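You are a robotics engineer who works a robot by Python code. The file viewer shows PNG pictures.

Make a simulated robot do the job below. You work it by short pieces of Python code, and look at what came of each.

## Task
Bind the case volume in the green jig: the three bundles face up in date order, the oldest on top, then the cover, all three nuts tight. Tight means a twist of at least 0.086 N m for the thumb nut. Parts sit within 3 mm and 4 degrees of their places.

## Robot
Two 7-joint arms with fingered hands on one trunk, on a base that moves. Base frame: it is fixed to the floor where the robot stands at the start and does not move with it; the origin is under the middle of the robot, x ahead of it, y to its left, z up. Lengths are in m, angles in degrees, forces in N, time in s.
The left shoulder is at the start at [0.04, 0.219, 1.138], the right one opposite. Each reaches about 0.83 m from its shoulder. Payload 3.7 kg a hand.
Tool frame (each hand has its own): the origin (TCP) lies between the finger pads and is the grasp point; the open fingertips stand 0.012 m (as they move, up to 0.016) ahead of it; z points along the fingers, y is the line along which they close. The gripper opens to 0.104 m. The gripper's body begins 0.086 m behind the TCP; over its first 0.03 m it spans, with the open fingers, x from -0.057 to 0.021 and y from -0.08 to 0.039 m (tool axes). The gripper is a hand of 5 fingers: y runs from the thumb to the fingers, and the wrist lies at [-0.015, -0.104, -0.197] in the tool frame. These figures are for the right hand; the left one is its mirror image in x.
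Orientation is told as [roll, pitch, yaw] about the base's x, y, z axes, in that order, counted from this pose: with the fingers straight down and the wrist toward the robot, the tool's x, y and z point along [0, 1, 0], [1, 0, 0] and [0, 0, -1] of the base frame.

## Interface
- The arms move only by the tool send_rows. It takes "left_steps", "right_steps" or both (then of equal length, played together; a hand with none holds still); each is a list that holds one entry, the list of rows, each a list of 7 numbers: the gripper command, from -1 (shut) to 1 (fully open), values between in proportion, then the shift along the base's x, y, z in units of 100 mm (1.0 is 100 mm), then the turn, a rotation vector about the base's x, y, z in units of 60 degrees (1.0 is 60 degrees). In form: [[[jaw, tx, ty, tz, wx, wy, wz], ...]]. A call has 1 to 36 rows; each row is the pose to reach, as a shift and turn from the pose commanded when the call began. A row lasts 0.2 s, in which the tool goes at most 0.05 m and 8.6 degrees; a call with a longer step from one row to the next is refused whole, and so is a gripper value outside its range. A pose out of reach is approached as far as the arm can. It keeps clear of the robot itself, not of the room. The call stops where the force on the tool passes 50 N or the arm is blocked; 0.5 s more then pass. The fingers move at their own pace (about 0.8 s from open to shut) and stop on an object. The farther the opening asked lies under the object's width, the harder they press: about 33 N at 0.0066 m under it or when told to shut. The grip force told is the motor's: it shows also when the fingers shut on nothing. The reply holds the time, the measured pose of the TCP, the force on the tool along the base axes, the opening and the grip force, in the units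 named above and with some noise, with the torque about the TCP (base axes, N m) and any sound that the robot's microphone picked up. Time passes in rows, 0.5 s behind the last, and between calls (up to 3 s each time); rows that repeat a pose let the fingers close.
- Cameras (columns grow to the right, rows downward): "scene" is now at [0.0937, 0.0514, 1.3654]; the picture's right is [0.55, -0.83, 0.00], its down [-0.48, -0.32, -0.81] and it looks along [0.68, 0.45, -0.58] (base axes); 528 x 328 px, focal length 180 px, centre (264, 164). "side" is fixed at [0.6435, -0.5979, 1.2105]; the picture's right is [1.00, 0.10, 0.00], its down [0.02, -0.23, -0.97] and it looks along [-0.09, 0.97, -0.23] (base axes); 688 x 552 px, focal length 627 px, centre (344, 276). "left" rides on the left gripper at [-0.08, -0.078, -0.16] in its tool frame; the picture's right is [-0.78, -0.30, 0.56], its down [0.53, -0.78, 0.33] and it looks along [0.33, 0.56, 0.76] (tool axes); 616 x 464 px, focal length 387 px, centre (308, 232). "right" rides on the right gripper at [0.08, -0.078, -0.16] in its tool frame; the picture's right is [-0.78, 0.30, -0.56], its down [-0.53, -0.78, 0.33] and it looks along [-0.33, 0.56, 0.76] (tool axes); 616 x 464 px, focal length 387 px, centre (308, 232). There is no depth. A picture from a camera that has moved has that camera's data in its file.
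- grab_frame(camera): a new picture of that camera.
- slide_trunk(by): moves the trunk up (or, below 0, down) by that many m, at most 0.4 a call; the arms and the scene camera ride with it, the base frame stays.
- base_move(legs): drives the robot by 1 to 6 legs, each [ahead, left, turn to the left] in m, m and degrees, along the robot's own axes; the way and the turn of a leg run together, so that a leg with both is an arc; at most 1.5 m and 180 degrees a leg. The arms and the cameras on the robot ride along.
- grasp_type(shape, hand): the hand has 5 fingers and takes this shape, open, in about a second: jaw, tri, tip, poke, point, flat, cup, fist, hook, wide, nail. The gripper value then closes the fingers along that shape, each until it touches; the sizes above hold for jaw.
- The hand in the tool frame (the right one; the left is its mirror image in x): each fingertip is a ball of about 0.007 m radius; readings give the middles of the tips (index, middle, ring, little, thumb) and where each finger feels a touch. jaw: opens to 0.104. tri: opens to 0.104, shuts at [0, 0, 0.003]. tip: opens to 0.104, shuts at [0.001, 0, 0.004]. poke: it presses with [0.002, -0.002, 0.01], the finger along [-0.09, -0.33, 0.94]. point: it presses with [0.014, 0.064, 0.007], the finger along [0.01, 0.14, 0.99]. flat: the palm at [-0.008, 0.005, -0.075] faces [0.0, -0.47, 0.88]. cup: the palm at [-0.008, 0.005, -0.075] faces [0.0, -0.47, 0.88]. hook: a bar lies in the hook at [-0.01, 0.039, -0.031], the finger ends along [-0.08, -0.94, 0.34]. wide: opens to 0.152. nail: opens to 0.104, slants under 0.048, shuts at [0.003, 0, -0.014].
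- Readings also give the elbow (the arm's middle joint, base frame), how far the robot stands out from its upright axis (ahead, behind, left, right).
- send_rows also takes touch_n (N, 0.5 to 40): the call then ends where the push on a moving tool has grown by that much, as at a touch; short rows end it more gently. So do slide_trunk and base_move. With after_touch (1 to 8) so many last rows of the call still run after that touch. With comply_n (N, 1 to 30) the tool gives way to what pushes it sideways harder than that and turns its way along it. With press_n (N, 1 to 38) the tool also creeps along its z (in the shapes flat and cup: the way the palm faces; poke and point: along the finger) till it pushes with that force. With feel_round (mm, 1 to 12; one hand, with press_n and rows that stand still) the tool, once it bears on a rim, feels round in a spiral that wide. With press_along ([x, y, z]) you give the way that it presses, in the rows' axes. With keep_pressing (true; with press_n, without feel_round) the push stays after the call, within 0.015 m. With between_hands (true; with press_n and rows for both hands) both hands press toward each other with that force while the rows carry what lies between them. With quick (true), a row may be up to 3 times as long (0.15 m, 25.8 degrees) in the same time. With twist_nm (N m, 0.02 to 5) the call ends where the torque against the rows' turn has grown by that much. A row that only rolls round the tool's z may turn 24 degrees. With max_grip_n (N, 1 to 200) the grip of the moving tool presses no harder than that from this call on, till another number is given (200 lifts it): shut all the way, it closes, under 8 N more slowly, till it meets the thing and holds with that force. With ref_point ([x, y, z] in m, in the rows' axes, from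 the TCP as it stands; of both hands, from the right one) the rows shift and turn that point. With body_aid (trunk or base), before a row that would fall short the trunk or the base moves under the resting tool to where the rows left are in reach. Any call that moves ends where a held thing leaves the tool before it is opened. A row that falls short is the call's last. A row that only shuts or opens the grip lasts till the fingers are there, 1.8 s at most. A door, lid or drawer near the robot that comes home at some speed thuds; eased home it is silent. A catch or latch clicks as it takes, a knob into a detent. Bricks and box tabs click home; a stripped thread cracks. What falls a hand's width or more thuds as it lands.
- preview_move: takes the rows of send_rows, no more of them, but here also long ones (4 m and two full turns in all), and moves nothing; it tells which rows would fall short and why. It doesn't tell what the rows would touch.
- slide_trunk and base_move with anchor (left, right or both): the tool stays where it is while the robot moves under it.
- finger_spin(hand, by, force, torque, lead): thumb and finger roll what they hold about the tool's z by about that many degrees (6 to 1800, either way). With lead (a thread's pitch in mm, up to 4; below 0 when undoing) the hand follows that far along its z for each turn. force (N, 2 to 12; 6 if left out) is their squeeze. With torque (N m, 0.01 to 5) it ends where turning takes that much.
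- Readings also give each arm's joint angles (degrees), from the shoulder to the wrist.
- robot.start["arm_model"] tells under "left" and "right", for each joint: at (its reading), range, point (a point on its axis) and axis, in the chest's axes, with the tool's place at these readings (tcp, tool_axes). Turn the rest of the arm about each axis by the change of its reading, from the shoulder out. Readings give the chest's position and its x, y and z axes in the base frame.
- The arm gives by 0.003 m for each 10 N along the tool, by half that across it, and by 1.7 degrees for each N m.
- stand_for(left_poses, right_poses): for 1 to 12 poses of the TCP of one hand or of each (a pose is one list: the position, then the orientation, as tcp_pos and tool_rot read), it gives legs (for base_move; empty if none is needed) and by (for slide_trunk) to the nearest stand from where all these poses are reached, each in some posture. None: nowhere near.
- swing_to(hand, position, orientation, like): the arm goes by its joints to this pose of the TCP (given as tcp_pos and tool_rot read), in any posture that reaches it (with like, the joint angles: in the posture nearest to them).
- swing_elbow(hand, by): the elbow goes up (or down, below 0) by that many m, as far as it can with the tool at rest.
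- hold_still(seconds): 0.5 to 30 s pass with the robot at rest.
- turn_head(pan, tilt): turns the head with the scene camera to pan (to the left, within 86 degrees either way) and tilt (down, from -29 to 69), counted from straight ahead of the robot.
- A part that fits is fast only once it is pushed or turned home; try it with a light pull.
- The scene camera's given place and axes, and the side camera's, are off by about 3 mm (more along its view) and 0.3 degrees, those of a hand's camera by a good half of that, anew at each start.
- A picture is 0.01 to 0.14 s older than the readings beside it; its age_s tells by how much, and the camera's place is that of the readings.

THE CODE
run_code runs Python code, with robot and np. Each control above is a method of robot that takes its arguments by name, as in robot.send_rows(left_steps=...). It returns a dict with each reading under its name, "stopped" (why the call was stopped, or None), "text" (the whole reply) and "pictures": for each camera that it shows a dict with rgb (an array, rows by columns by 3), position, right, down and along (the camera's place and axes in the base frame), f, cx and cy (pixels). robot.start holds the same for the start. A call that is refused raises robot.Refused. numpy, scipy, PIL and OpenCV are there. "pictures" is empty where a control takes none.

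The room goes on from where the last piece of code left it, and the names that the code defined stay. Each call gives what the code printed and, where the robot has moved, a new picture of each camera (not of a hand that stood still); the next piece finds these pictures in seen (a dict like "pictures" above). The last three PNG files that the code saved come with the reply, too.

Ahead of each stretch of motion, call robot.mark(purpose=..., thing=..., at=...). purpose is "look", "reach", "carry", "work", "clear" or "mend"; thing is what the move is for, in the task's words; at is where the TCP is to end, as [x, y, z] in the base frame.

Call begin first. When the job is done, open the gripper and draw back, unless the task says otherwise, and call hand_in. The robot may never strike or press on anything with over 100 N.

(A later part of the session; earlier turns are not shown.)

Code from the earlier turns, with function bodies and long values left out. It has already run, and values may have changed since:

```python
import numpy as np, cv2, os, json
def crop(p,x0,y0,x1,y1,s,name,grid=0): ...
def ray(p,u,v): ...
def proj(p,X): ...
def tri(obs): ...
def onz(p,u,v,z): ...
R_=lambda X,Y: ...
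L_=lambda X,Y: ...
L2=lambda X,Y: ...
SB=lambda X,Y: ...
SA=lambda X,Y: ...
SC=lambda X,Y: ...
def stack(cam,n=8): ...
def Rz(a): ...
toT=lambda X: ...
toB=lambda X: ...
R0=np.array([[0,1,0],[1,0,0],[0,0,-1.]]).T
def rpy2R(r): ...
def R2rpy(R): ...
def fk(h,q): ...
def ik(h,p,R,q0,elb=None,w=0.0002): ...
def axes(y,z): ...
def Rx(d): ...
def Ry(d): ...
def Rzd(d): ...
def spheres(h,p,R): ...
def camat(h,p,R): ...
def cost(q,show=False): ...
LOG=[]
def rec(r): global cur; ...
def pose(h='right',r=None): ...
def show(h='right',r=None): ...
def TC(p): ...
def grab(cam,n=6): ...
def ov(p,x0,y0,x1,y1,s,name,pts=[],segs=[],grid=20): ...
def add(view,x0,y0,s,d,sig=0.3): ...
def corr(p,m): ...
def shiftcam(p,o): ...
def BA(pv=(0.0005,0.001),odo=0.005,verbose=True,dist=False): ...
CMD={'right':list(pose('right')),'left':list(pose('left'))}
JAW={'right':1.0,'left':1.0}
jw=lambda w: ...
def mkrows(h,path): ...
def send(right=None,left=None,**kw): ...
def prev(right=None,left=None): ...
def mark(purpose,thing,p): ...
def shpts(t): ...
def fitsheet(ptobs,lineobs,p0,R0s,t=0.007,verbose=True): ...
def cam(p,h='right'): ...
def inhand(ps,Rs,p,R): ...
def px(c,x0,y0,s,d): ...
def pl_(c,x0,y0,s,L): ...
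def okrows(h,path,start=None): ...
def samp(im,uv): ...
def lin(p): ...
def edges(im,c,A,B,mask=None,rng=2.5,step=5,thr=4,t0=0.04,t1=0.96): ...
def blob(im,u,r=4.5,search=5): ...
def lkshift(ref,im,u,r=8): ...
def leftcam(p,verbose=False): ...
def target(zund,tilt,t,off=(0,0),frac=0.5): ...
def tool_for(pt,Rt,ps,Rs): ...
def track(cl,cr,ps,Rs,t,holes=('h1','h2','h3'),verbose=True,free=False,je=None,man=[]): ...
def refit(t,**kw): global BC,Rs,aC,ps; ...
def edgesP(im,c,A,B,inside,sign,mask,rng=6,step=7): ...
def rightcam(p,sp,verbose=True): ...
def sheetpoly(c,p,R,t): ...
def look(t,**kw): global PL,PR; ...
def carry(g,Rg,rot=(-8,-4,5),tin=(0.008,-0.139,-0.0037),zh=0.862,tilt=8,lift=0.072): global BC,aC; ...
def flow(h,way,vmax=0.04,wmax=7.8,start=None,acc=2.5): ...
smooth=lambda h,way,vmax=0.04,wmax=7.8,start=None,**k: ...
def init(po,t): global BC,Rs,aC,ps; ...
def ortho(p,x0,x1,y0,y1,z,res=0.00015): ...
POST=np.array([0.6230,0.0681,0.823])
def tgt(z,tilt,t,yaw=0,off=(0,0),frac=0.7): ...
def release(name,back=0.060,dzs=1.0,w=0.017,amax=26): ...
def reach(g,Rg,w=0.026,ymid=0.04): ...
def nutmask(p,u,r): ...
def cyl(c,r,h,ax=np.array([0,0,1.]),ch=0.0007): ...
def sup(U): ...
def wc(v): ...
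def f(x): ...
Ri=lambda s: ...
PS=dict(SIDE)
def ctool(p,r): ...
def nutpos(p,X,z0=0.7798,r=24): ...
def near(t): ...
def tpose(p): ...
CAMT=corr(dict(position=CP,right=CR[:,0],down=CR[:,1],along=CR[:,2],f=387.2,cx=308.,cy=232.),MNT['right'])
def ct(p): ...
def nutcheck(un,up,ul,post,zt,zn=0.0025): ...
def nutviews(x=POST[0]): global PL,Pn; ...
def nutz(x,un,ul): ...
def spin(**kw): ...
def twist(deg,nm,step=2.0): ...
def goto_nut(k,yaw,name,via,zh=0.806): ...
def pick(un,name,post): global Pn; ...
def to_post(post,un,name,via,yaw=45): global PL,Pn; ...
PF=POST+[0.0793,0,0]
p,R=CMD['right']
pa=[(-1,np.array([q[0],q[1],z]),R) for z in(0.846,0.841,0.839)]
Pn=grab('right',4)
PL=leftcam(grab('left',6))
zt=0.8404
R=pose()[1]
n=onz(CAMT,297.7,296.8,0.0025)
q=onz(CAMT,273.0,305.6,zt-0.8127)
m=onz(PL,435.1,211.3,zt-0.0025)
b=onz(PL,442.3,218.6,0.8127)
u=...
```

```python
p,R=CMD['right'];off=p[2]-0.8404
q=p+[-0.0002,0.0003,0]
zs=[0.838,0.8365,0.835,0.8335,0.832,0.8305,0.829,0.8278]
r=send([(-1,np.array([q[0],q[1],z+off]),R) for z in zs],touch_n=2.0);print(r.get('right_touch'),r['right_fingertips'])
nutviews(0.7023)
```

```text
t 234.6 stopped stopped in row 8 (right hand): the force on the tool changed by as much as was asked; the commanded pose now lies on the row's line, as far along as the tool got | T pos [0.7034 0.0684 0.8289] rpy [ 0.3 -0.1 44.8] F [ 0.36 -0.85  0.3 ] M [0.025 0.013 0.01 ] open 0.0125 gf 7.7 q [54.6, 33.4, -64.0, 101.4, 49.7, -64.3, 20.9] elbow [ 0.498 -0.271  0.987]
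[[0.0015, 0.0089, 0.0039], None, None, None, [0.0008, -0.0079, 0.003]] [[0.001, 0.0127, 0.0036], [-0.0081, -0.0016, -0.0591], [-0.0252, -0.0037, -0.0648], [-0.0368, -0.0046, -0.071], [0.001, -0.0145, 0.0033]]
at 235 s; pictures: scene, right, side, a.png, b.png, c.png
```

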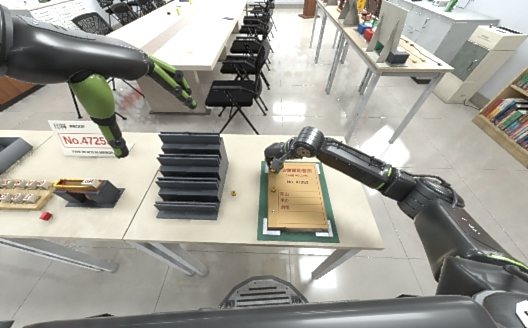

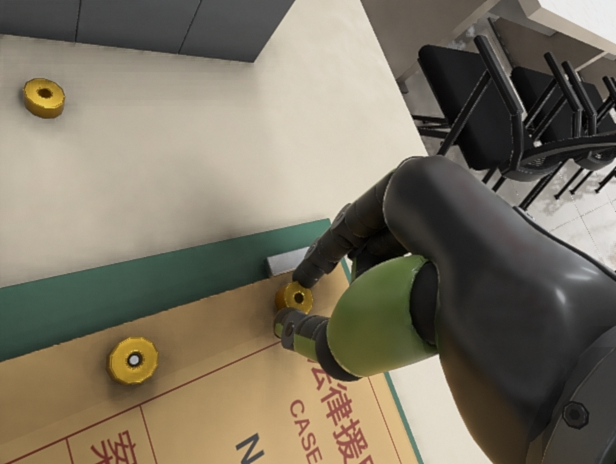

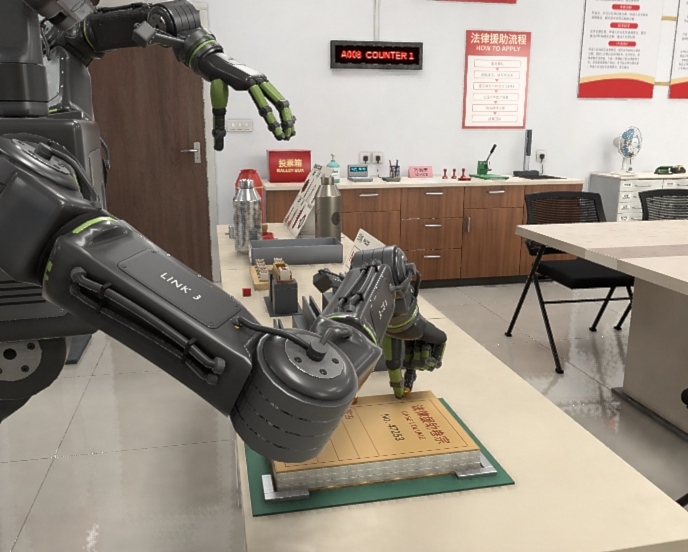

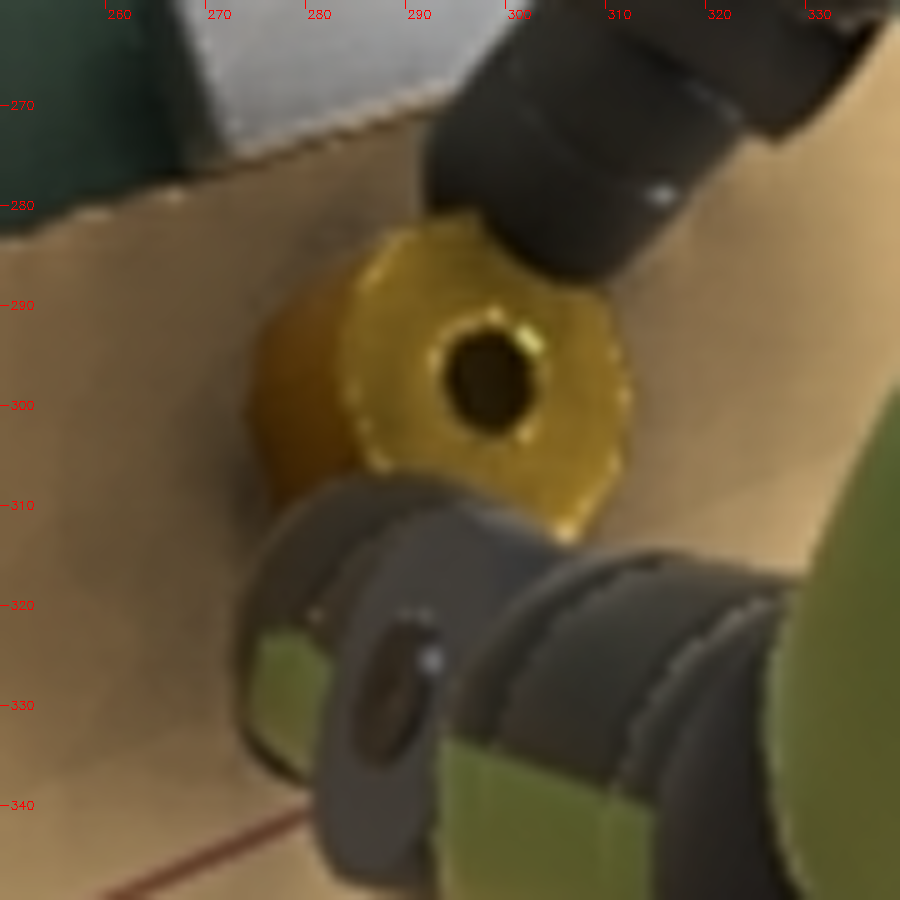

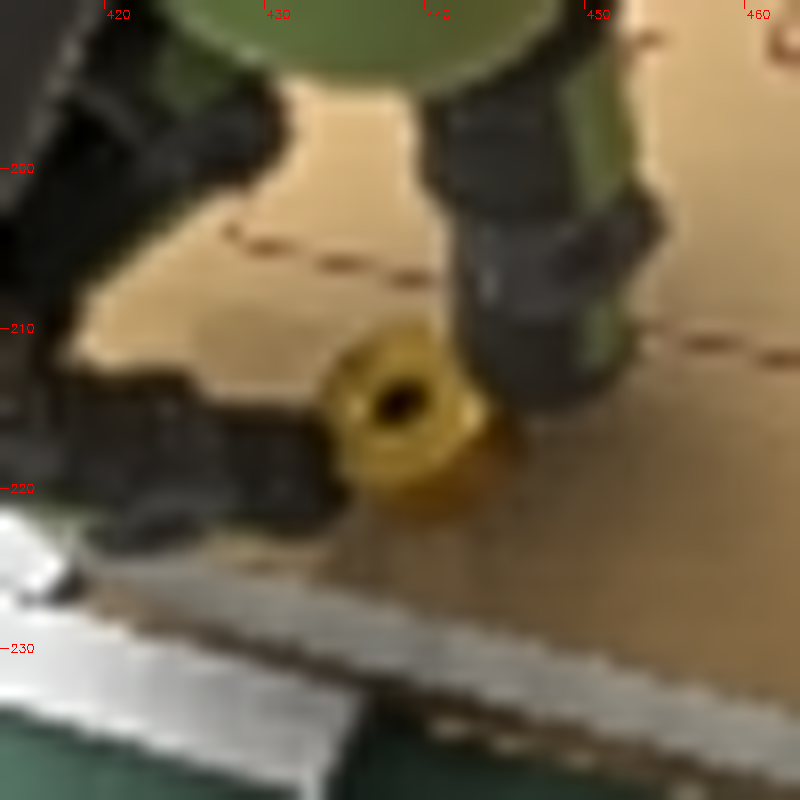

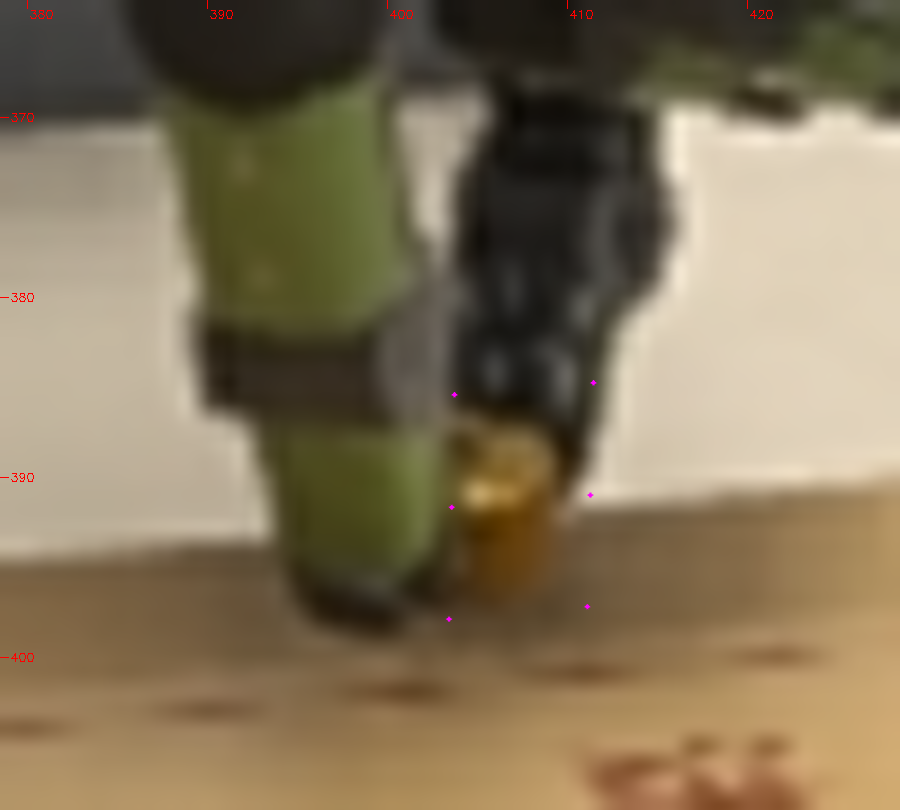

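```python
mark('work','second thumb nut: run it down the far post',pose()[0]-[0,0,0.0022])
r=spin(by=1350,force=7,lead=0.6)
print(r['right_fingertips'],r.get('right_touch'))
nutviews(0.7023)
```

```text
t 306.1 stopped the grip shut on nothing | T pos [0.7058 0.0684 0.8341] rpy [ 0.4  0.1 44.9] F [-1.55  1.42  0.5 ] M [ 0.016 -0.015 -0.01 ] open 0.0 gf 2.9 q [53.3, 32.3, -61.0, 101.0, 49.8, -66.5, 19.1] elbow [ 0.494 -0.265  0.982]
right_opening: 0.0
right_gripper_force: 2.9
right_shape: tip
right_fingertips: [[0.0016, 0.0042, 0.0038], [-0.0089, -0.0033, -0.056], [-0.0242, -0.0055, -0.0641], [-0.0359, -0.0067, -0.0685], [0.0001, -0.0089, 0.0031]]

head pan, tilt: [-3.1, 50.0]
fingers rolled: 1340.0
strokes: 30
stopped: the grip shut on nothing
[[0.0016, 0.0042, 0.0038], [-0.0089, -0.0033, -0.056], [-0.0242, -0.0055, -0.0641], [-0.0359, -0.0067, -0.0685], [0.0001, -0.0089, 0.0031]] None
at 306 s; pictures: scene, right, side, a.png, b.png, c.png
```

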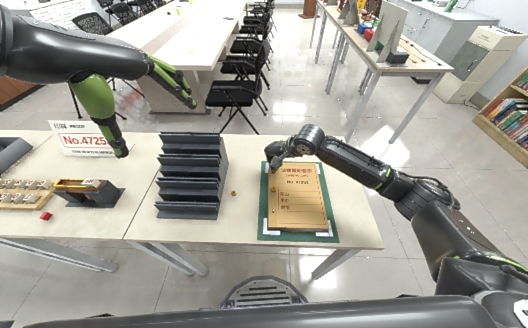

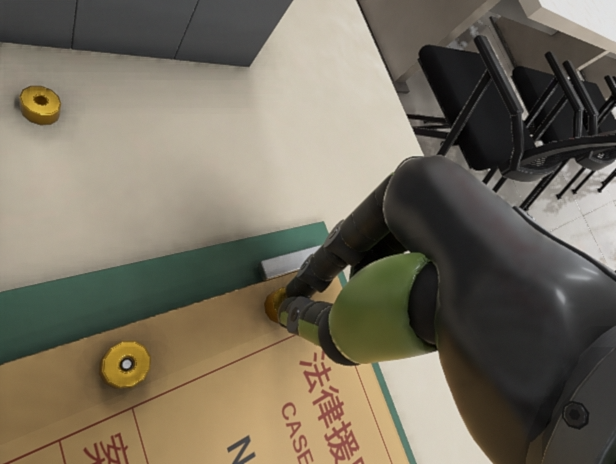

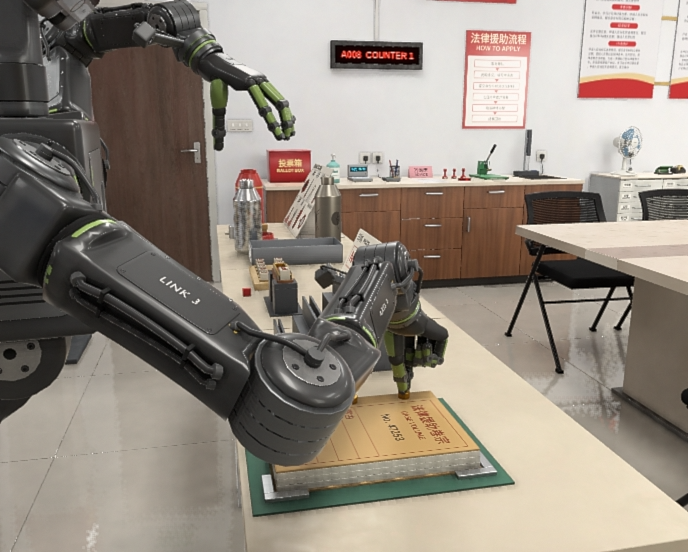

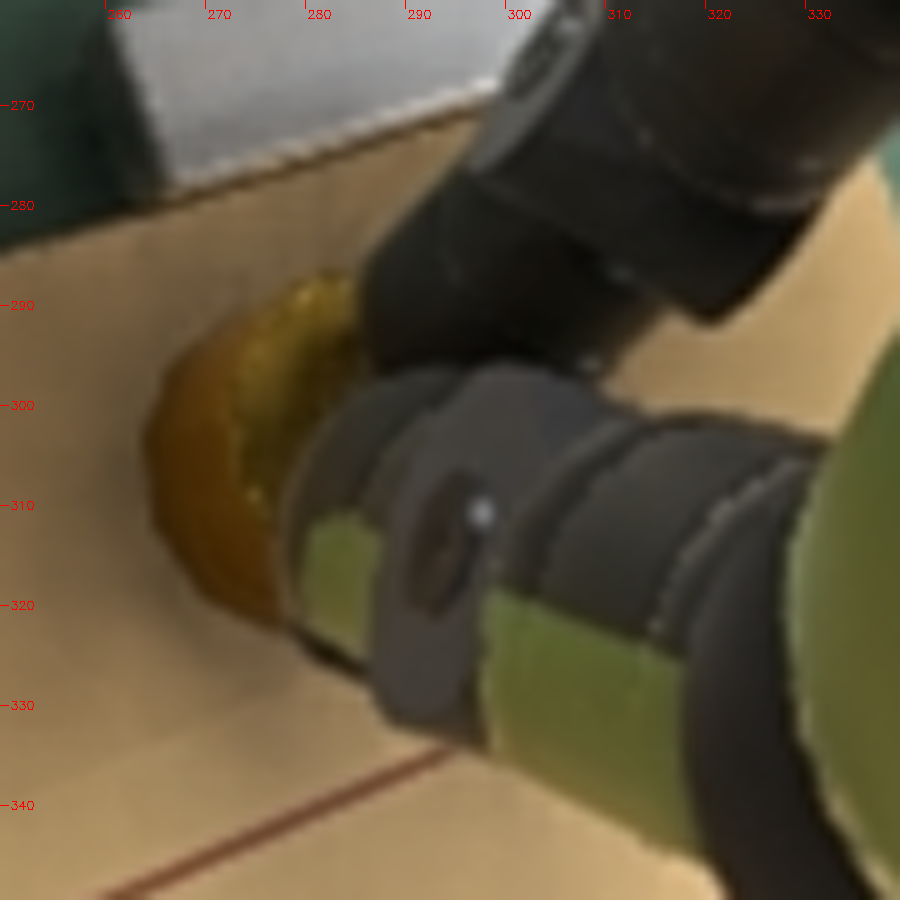

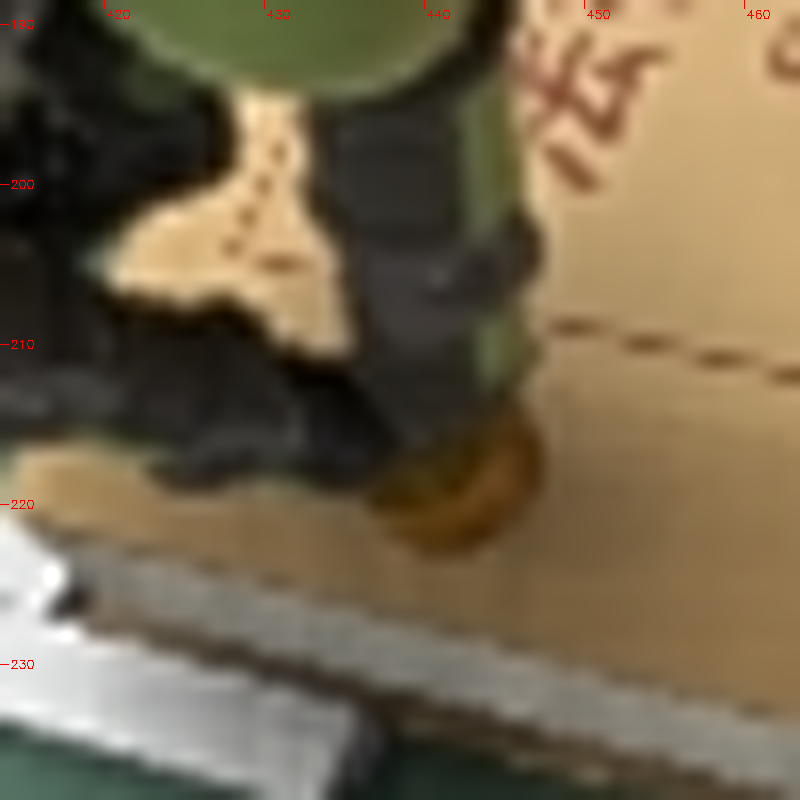

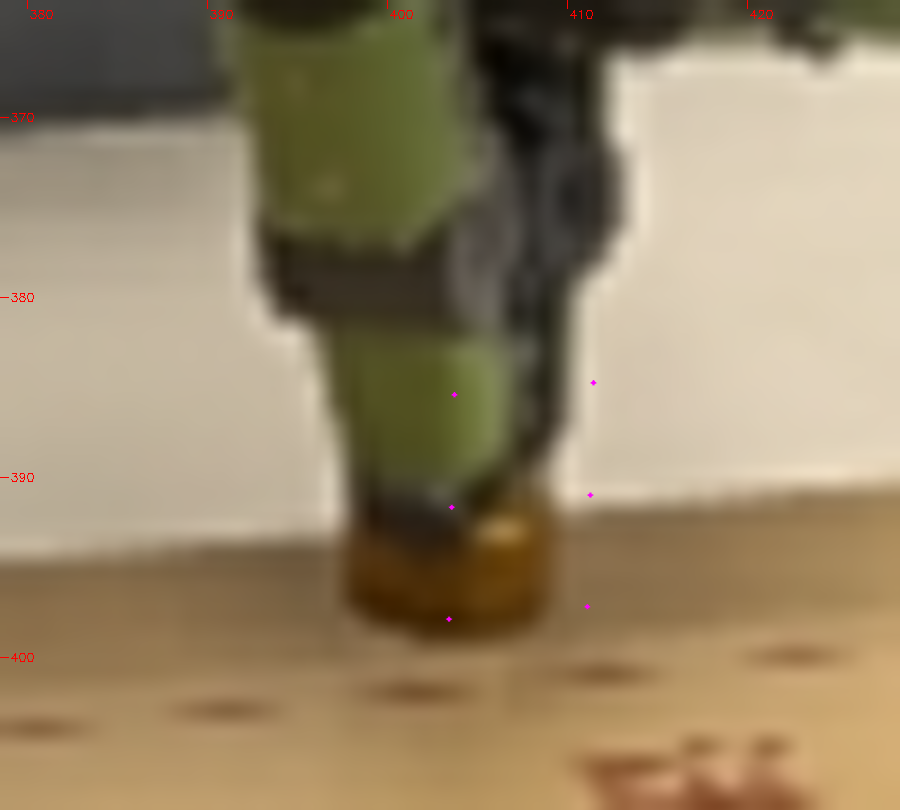

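```python
pp,RR=tpose(Pn);print(pp,pose()[0])
def ring(c,z,r=0.0085,n=24): return [[c[0]+r*np.cos(a),c[1]+r*np.sin(a),z] for a in np.linspace(0,2*np.pi,n,endpoint=False)]
c=[0.7020,0.0700]
ov(Pn,250,260,340,350,10,'a.png',ring(c,0.8227)+ring(c,0.8127),grid=10)
c=[0.7037,0.0681]
ov(PL,420,195,460,235,20,'b.png',ring(c,0.8227)+ring(c,0.8127),grid=10)
c=[0.7017,0.0681]
ov(PS,385,375,425,410,22,'c.png',ring(c,0.8227)+ring(c,0.8127),grid=10)
```

```text
[0.7055 0.0681 0.8351] [0.7058 0.0684 0.8341]
at 306 s; pictures: a.png, b.png, c.png
```

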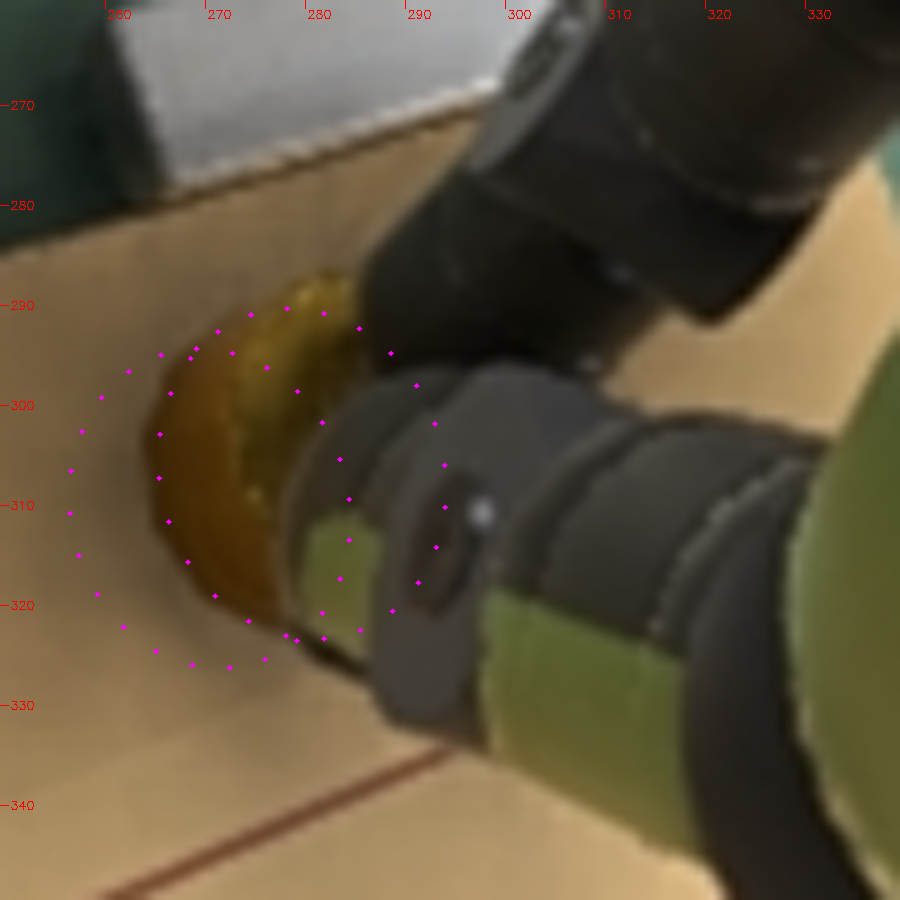

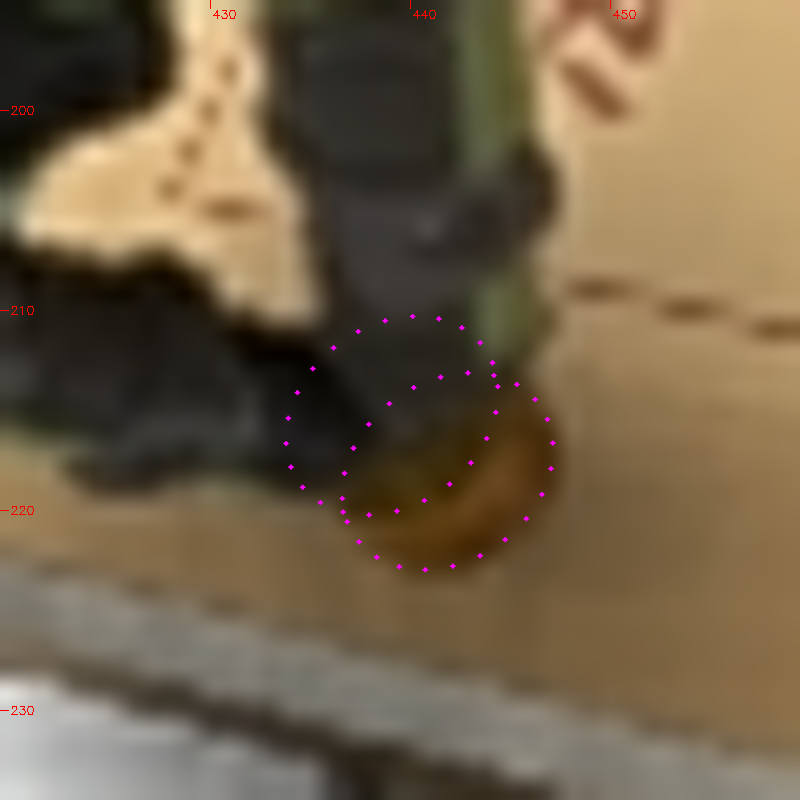

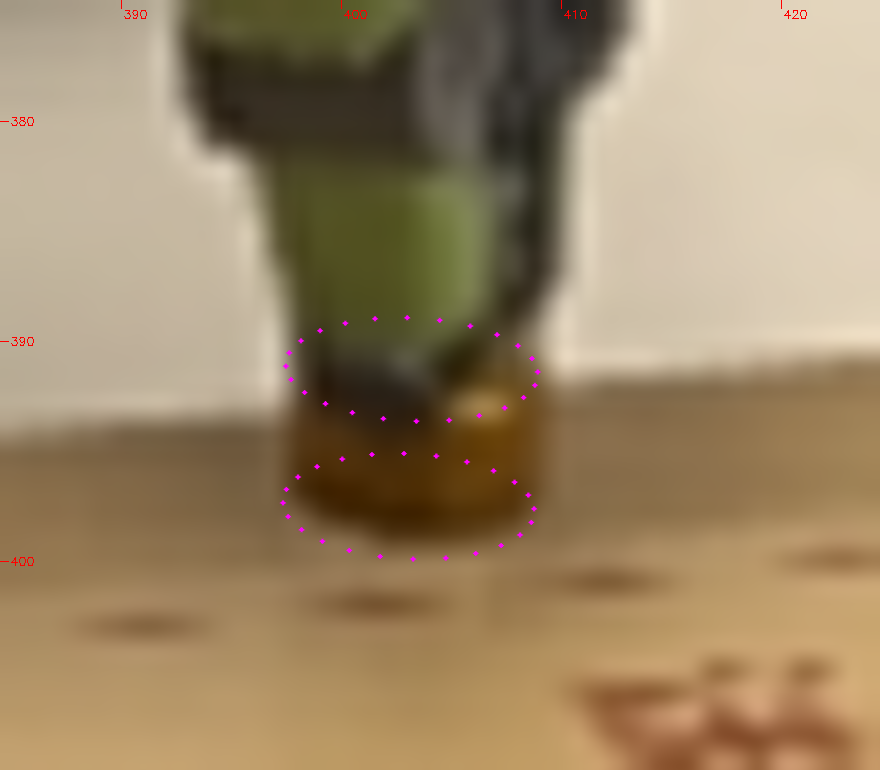

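```python
p,R=pose()
for zt in(0.8341,0.8351):
    n=onz(CAMT,287.3,303.0,zt-0.8233);print(n,p+R@n, onz(Pn,287.3,303.0,0.8233))
print(CAMT['position'],CAMT['along'])
print(onz(Pn,126,364.5,0.823))
for l in LOG[-22:]:
    print(l['t'],toT(l['right_tcp_pos']).round(4),l['right_tool_rot'],toT(l['right_force']).round(1),l['right_torque'],l['right_opening'],l['right_gripper_force'],l['stopped'],l['text'][l['text'].find('head pan'):][28:].replace('\n',' | '))
```

```text
[ 0.003  -0.0019  0.0108] [0.7023 0.0692 0.8233] [0.7064 0.0708 0.8233]
[ 0.0025 -0.0014  0.0118] [0.7029 0.0692 0.8223] [0.7064 0.0708 0.8233]
[ 0.0821 -0.0819 -0.1611] [-0.3358  0.5547  0.7612]
[0.6264 0.0698 0.823 ]
94.7 [ 0.8969 -0.1208  0.7921] [-0.2, 0.1, 32.0] [-0.9  0.2  1. ] [-0.01, -0.01, -0.04] 0.028 0.0 stopped in row 9 (right hand): the force on the tool changed by as much as was asked; the commanded pose now lies on the row's line, as far along as the tool got  | stopped in row 9 (right hand): the force on the tool changed by as much as was asked; the commanded pose now lies on the row's line, as far along as the tool got
96.2 [ 0.8967 -0.1208  0.7923] [-0.2, 0.1, 32.0] [ 0.8 -0.5  1.2] [0.0, -0.03, 0.01] 0.0133 7.5 None 
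97.2 [ 0.8961 -0.1237  0.8147] [-0.2, 0.2, 32.0] [-0.4  0.  -0.7] [0.06, -0.02, -0.02] 0.0108 6.9 None 
100.3 [0.6229 0.0672 0.8505] [-0.1, 0.2, 62.3] [ 0.3 -0.1  0.6] [0.0, 0.03, 0.01] 0.0099 7.2 None 
103.0 [0.6215 0.0673 0.8303] [0.0, 0.2, 62.3] [ 0.7  0.5 -0.5] [0.0, 0.01, -0.01] 0.0119 6.9 stopped in row 10 (right hand): the force on the tool changed by as much as was asked; the commanded pose now lies on the row's line, as far along as the tool got  | stopped in row 10 (right hand): the force on the tool changed by as much as was asked; the commanded pose now lies on the row's line, as far along as the tool got
119.6 [0.6211 0.0666 0.8286] [0.0, 0.2, 62.3] [-0.3 -0.   0.3] [0.06, -0.02, 0.0] 0.021 0.0 None  | fingers rolled: 362.0 | strokes: 8
210.7 [0.631  0.0586 0.8258] [1.1, -0.3, 36.3] [0.1 1.  5.3] [-0.06, 0.1, -0.02] 0.0412 0.2 None  | fingers rolled: 1060.0 | strokes: 24
213.1 [0.6219 0.0681 0.828 ] [0.0, 0.1, 67.2] [-0.1  0.6  0.1] [0.0, 0.01, -0.01] 0.0265 0.1 None 
214.6 [0.623  0.0692 0.8267] [0.0, 0.2, 67.2] [-0.6  0.3  1.2] [0.02, 0.01, -0.03] 0.0267 0.1 stopped in row 5 (right hand): the force on the tool changed by as much as was asked; the commanded pose now lies on the row's line, as far along as the tool got  | stopped in row 5 (right hand): the force on the tool changed by as much as was asked; the commanded pose now lies on the row's line, as far along as the tool got
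216.1 [0.6233 0.0689 0.827 ] [-0.1, -0.1, 67.0] [ 0.7 -0.1  0.7] [0.07, -0.02, -0.02] 0.0082 17.7 None 
219.0 [0.623  0.0696 0.8269] [0.1, -0.4, 51.4] [0.8 1.2 1.1] [0.04, -0.03, 0.15] 0.0075 17.9 stopped in row 9 (right hand): the torque grew by the amount asked; the commanded pose is now the measured one  | stopped in row 9 (right hand): the torque grew by the amount asked; the commanded pose is now the measured one
219.5 [0.623  0.0697 0.8269] [0.1, -0.2, 51.5] [ 0.8 -0.8  0.1] [0.01, 0.0, 0.18] 0.0075 18.0 None 
220.0 [0.6231 0.0697 0.8269] [0.2, -0.2, 51.6] [ 1.9 -1.2  0.2] [0.01, -0.01, 0.13] 0.0075 18.3 None 
220.5 [0.6231 0.0697 0.8269] [0.2, -0.2, 51.6] [ 1.8 -1.5  0.1] [0.01, -0.04, 0.15] 0.0075 17.8 None 
224.8 [0.8977 0.0915 0.8062] [0.0, 0.1, 52.3] [-0.4  0.   0.8] [-0.02, -0.01, -0.02] 0.0329 0.1 None 
226.7 [0.9019 0.091  0.793 ] [0.1, 0.1, 52.3] [-0.5  0.3  0.9] [0.02, 0.01, -0.02] 0.0322 0.1 stopped in row 7 (right hand): the force on the tool changed by as much as was asked; the commanded pose now lies on the row's line, as far along as the tool got  | stopped in row 7 (right hand): the force on the tool changed by as much as was asked; the commanded pose now lies on the row's line, as far along as the tool got
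227.4 [0.9001 0.0913 0.7925] [0.0, 0.0, 52.3] [-0.4  0.2  1.1] [0.03, -0.04, -0.02] 0.0184 0.0 None 
228.6 [0.9006 0.0902 0.7931] [0.0, 0.1, 52.1] [0.7 0.1 1.7] [0.03, 0.01, -0.02] 0.0132 7.3 None 
231.8 [0.7006 0.0667 0.8528] [0.1, -0.1, 62.1] [0.1 0.1 0.6] [0.04, -0.02, -0.02] 0.0121 6.6 None 
232.6 [0.7038 0.067  0.8404] [0.2, -0.1, 62.2] [-0.1  0.1 -0.4] [0.0, -0.01, 0.02] 0.0121 7.1 None 
234.6 [0.7034 0.0684 0.8289] [0.3, -0.1, 62.1] [ 0.4 -0.8  0.3] [0.02, 0.02, 0.01] 0.0125 7.7 stopped in row 8 (right hand): the force on the tool changed by as much as was asked; the commanded pose now lies on the row's line, as far along as the tool got  | stopped in row 8 (right hand): the force on the tool changed by as much as was asked; the commanded pose now lies on the row's line, as far along as the tool got
306.1 [0.7058 0.0684 0.8341] [0.4, 0.1, 62.2] [-1.5  1.4  0.5] [0.02, -0.01, -0.01] 0.0 2.9 the grip shut on nothing  | fingers rolled: 1340.0 | strokes: 30 | stopped: the grip shut on nothing
at 306 s; pictures: none, as the robot has not moved
```

```python
p,R=CMD['right'];Rn=Rzd(45)@R0;W=jw(0.027)
mark('mend','second thumb nut: grip it again from the sides',[0.7027,0.0692,0.8267])
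r=send([(W,p+[0,0,0.0005],R),(W,np.array([0.7040,0.0688,0.8345]),Rn),(W,np.array([0.7027,0.0692,0.8335]),Rn),(W,np.array([0.7027,0.0692,0.8295]),Rn)])
print(r['right_fingertips'],r.get('right_touch'))
nutviews(0.7023)
```

```text
t 307.9 stopped None | T pos [0.7028 0.0701 0.8302] rpy [ 0.  -0.2 44.8] F [ 0.19 -0.06  0.8 ] M [-0.013 -0.007 -0.01 ] open 0.0276 gf 0.0 q [52.5, 32.4, -61.3, 101.5, 48.4, -65.9, 19.6] elbow [ 0.491 -0.265  0.978]
[[-0.0003, 0.0205, 0.0044], [-0.0089, -0.0027, -0.0486], [-0.025, -0.007, -0.0561], [-0.0353, -0.0079, -0.0622], [-0.0003, -0.0221, 0.0031]] None
at 308 s; pictures: scene, right, side, a.png, b.png, c.png
```

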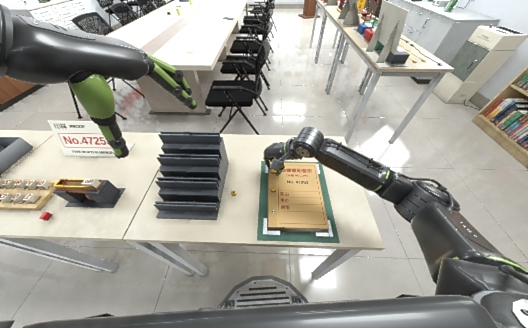

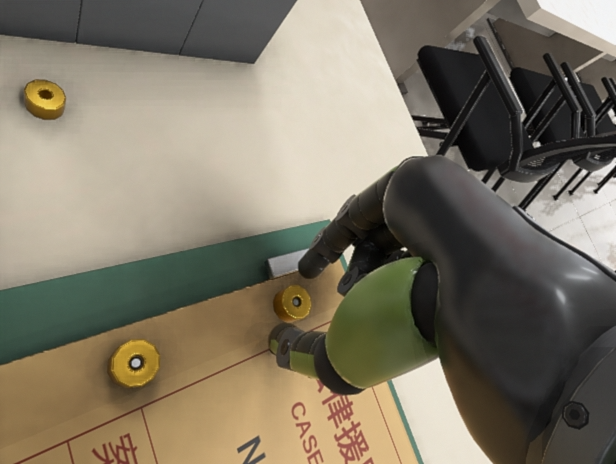

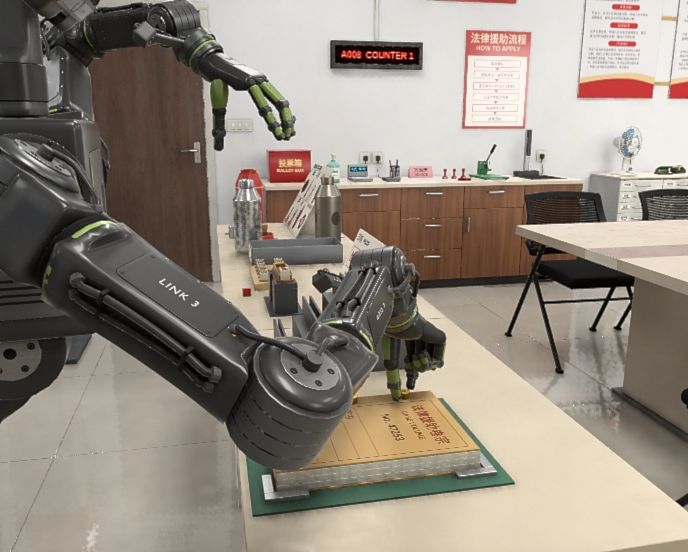

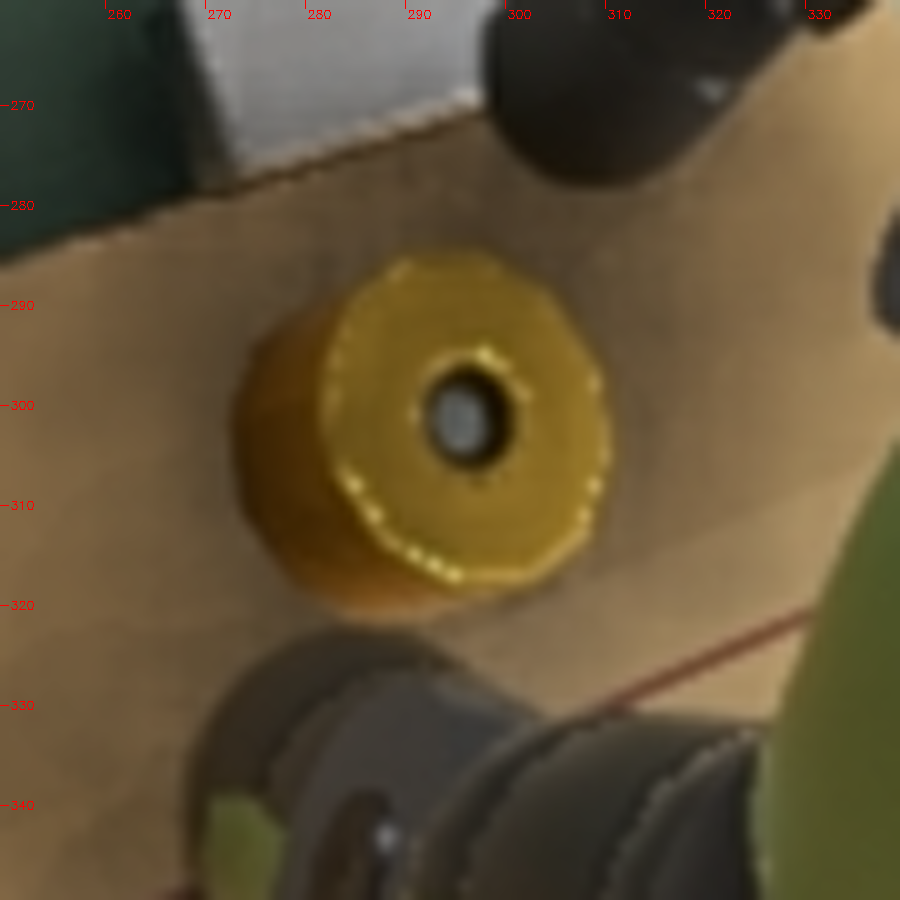

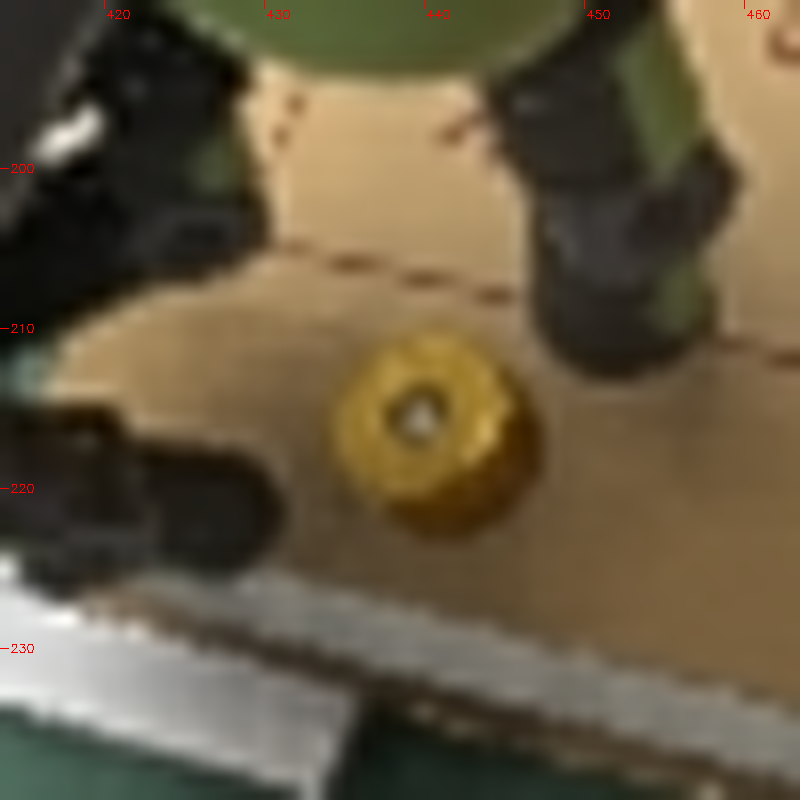

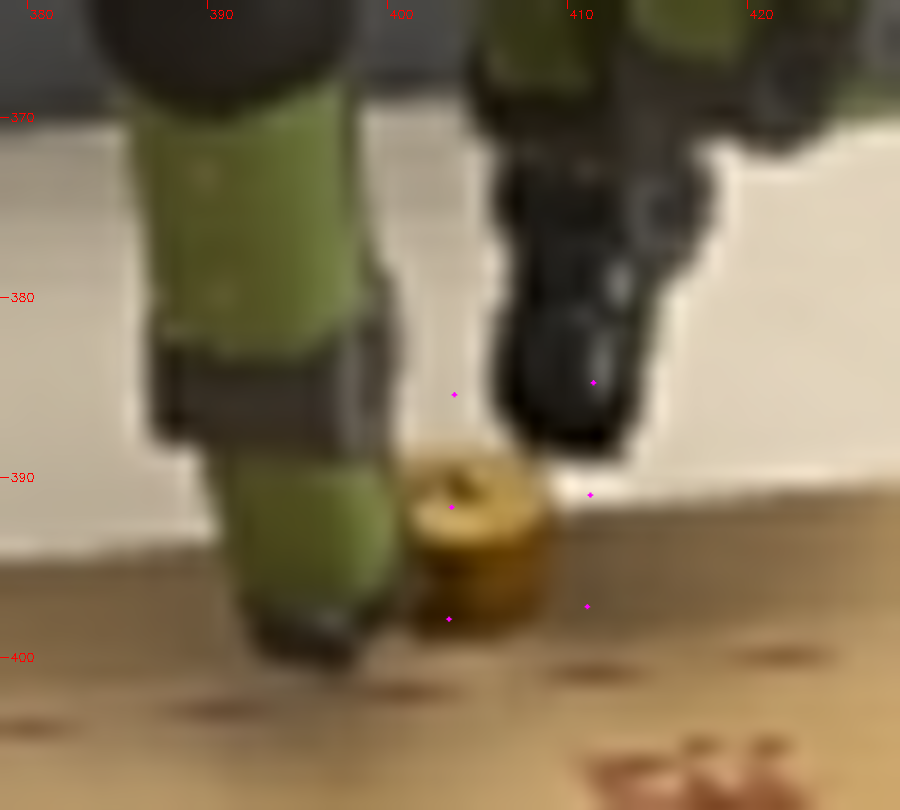

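```python
p,R=pose();zt=(p[2]+tpose(Pn)[0][2])/2
n=onz(CAMT,296.2,301.1,zt-0.8233);print(zt,n)
crop(Pn,100,330,170,400,12,'a.png',10)
u=proj(PL,POST).astype(int);crop(PL,u[0]-25,u[1]-25,u[0]+25,u[1]+25,16,'b.png',10)
print(onz(PL,439.8,215.5,0.8233))
```

```text
0.8294072556841834 [ 0.0008 -0.0006  0.0061]
[0.7032 0.0677 0.8233]
at 308 s; pictures: a.png, b.png
```

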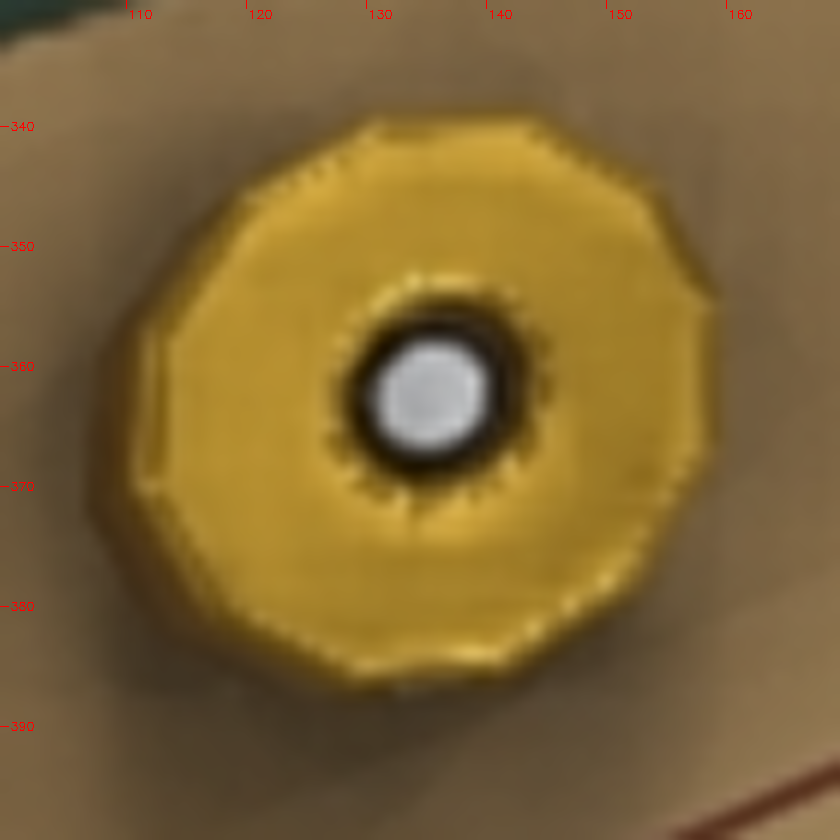

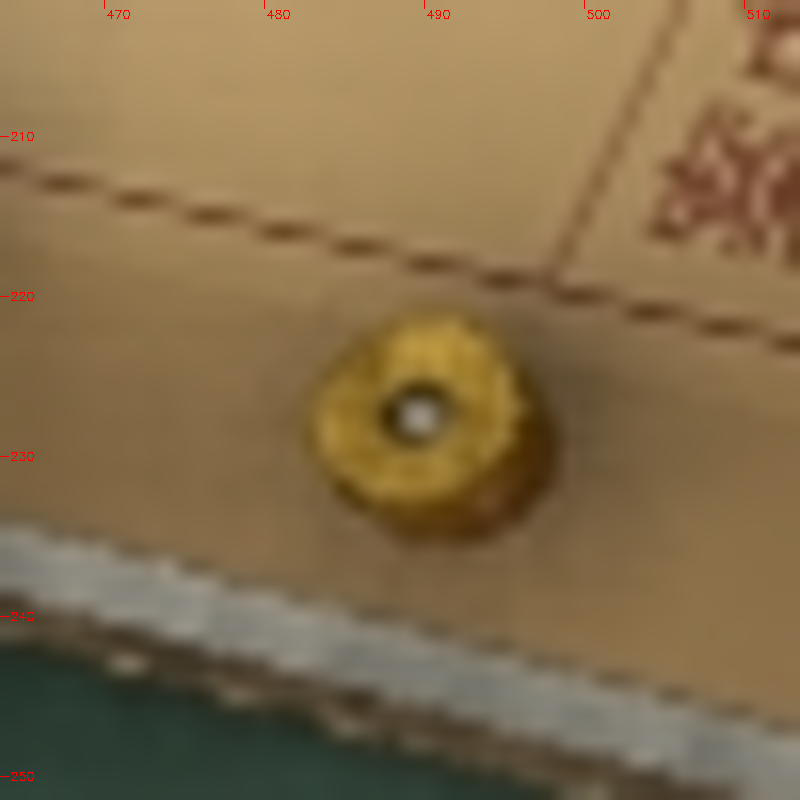

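```python
p,R=CMD['right'];q=p+R@np.array([0.0006,-0.0002,0]);W=JAW['right']
r=send([(W,q-[0,0,d],R) for d in(0.0012,0.0022,0.0030,0.0037,0.0044,0.0051)],touch_n=1.5)
print(r['right_fingertips'],r.get('right_touch'))
Pn=grab('right',4);crop(Pn,250,260,340,350,10,'a.png',10);print(tpose(Pn)[0])
```

```text
t 309.5 stopped None | T pos [0.7008 0.0696 0.8259] rpy [ 0.  -0.3 44.9] F [-0.51  0.05  4.6 ] M [-0.078  0.119  0.01 ] open 0.0283 gf 0.1 q [52.1, 32.4, -61.4, 101.6, 48.1, -65.6, 19.7] elbow [ 0.491 -0.265  0.977]
[[-0.0003, 0.0205, 0.0044], [-0.0086, -0.0024, -0.0481], [-0.025, -0.0065, -0.0553], [-0.0353, -0.0079, -0.0622], [-0.0003, -0.0221, 0.0031]] None
[0.7011 0.0692 0.8268]
at 310 s; pictures: scene, right, side, a.png
```

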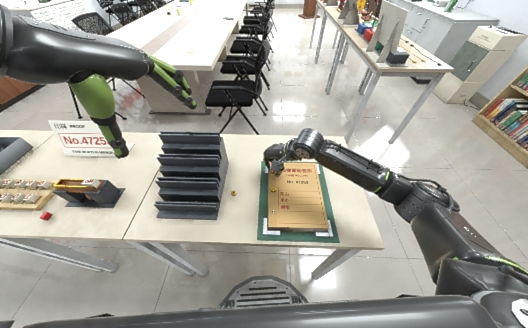

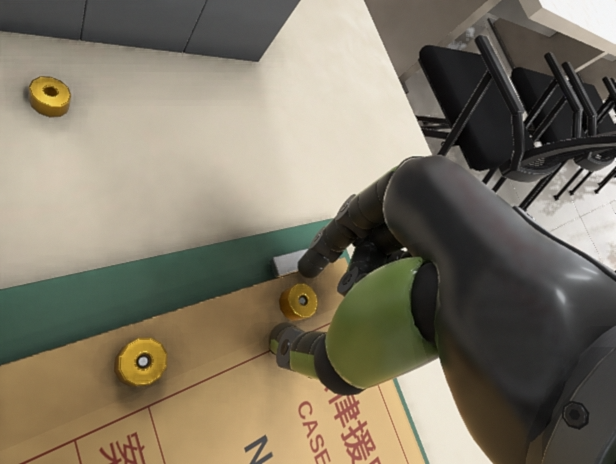

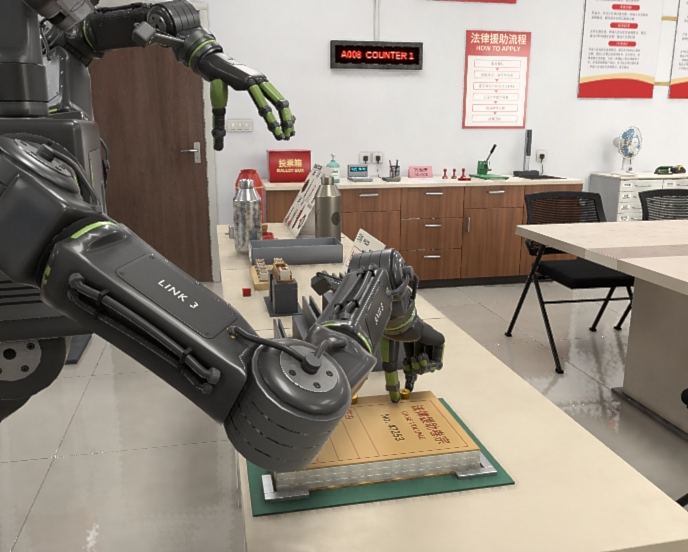

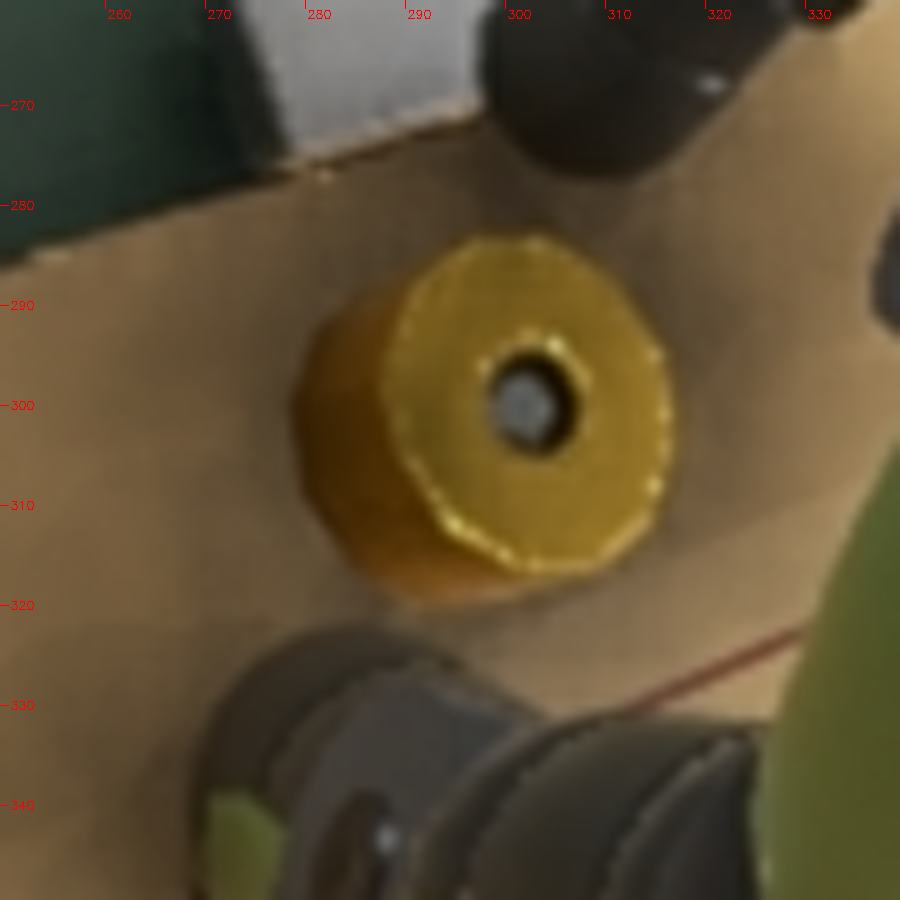

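```python
n=onz(CAMT,302.6,299.8,0.0032);print(n)
p,R=CMD['right'];q=p+R@np.array([n[0]-0.0004,n[1]+0.0005,0])*0.8+[0,0,0.0011];print(q-p)
r=send([(jw(0.021),q,R)])
print(r['right_fingertips'],r.get('right_touch'))
Pn=grab('right',4);crop(Pn,250,260,340,350,10,'a.png',10);print(tpose(Pn)[0])
```

```text
[-0.001   0.0005  0.0032]
[ 0.0014 -0.0003  0.0011]
t 310.2 stopped None | T pos [0.7033 0.0687 0.8256] rpy [-0.  -0.1 44.8] F [ 0.33 -0.63  3.4 ] M [-0.042  0.066 -0.03 ] open 0.0239 gf 4.0 q [52.3, 32.2, -61.4, 101.0, 48.3, -65.5, 19.3] elbow [ 0.491 -0.265  0.979]
[[0.0008, 0.0184, 0.0041], [-0.0093, -0.0036, -0.0477], [-0.025, -0.0065, -0.0553], [-0.0376, -0.0072, -0.0616], [-0.0004, -0.0182, 0.0036]] None
[0.7034 0.069  0.8257]
at 310 s; pictures: scene, right, side, a.png
```

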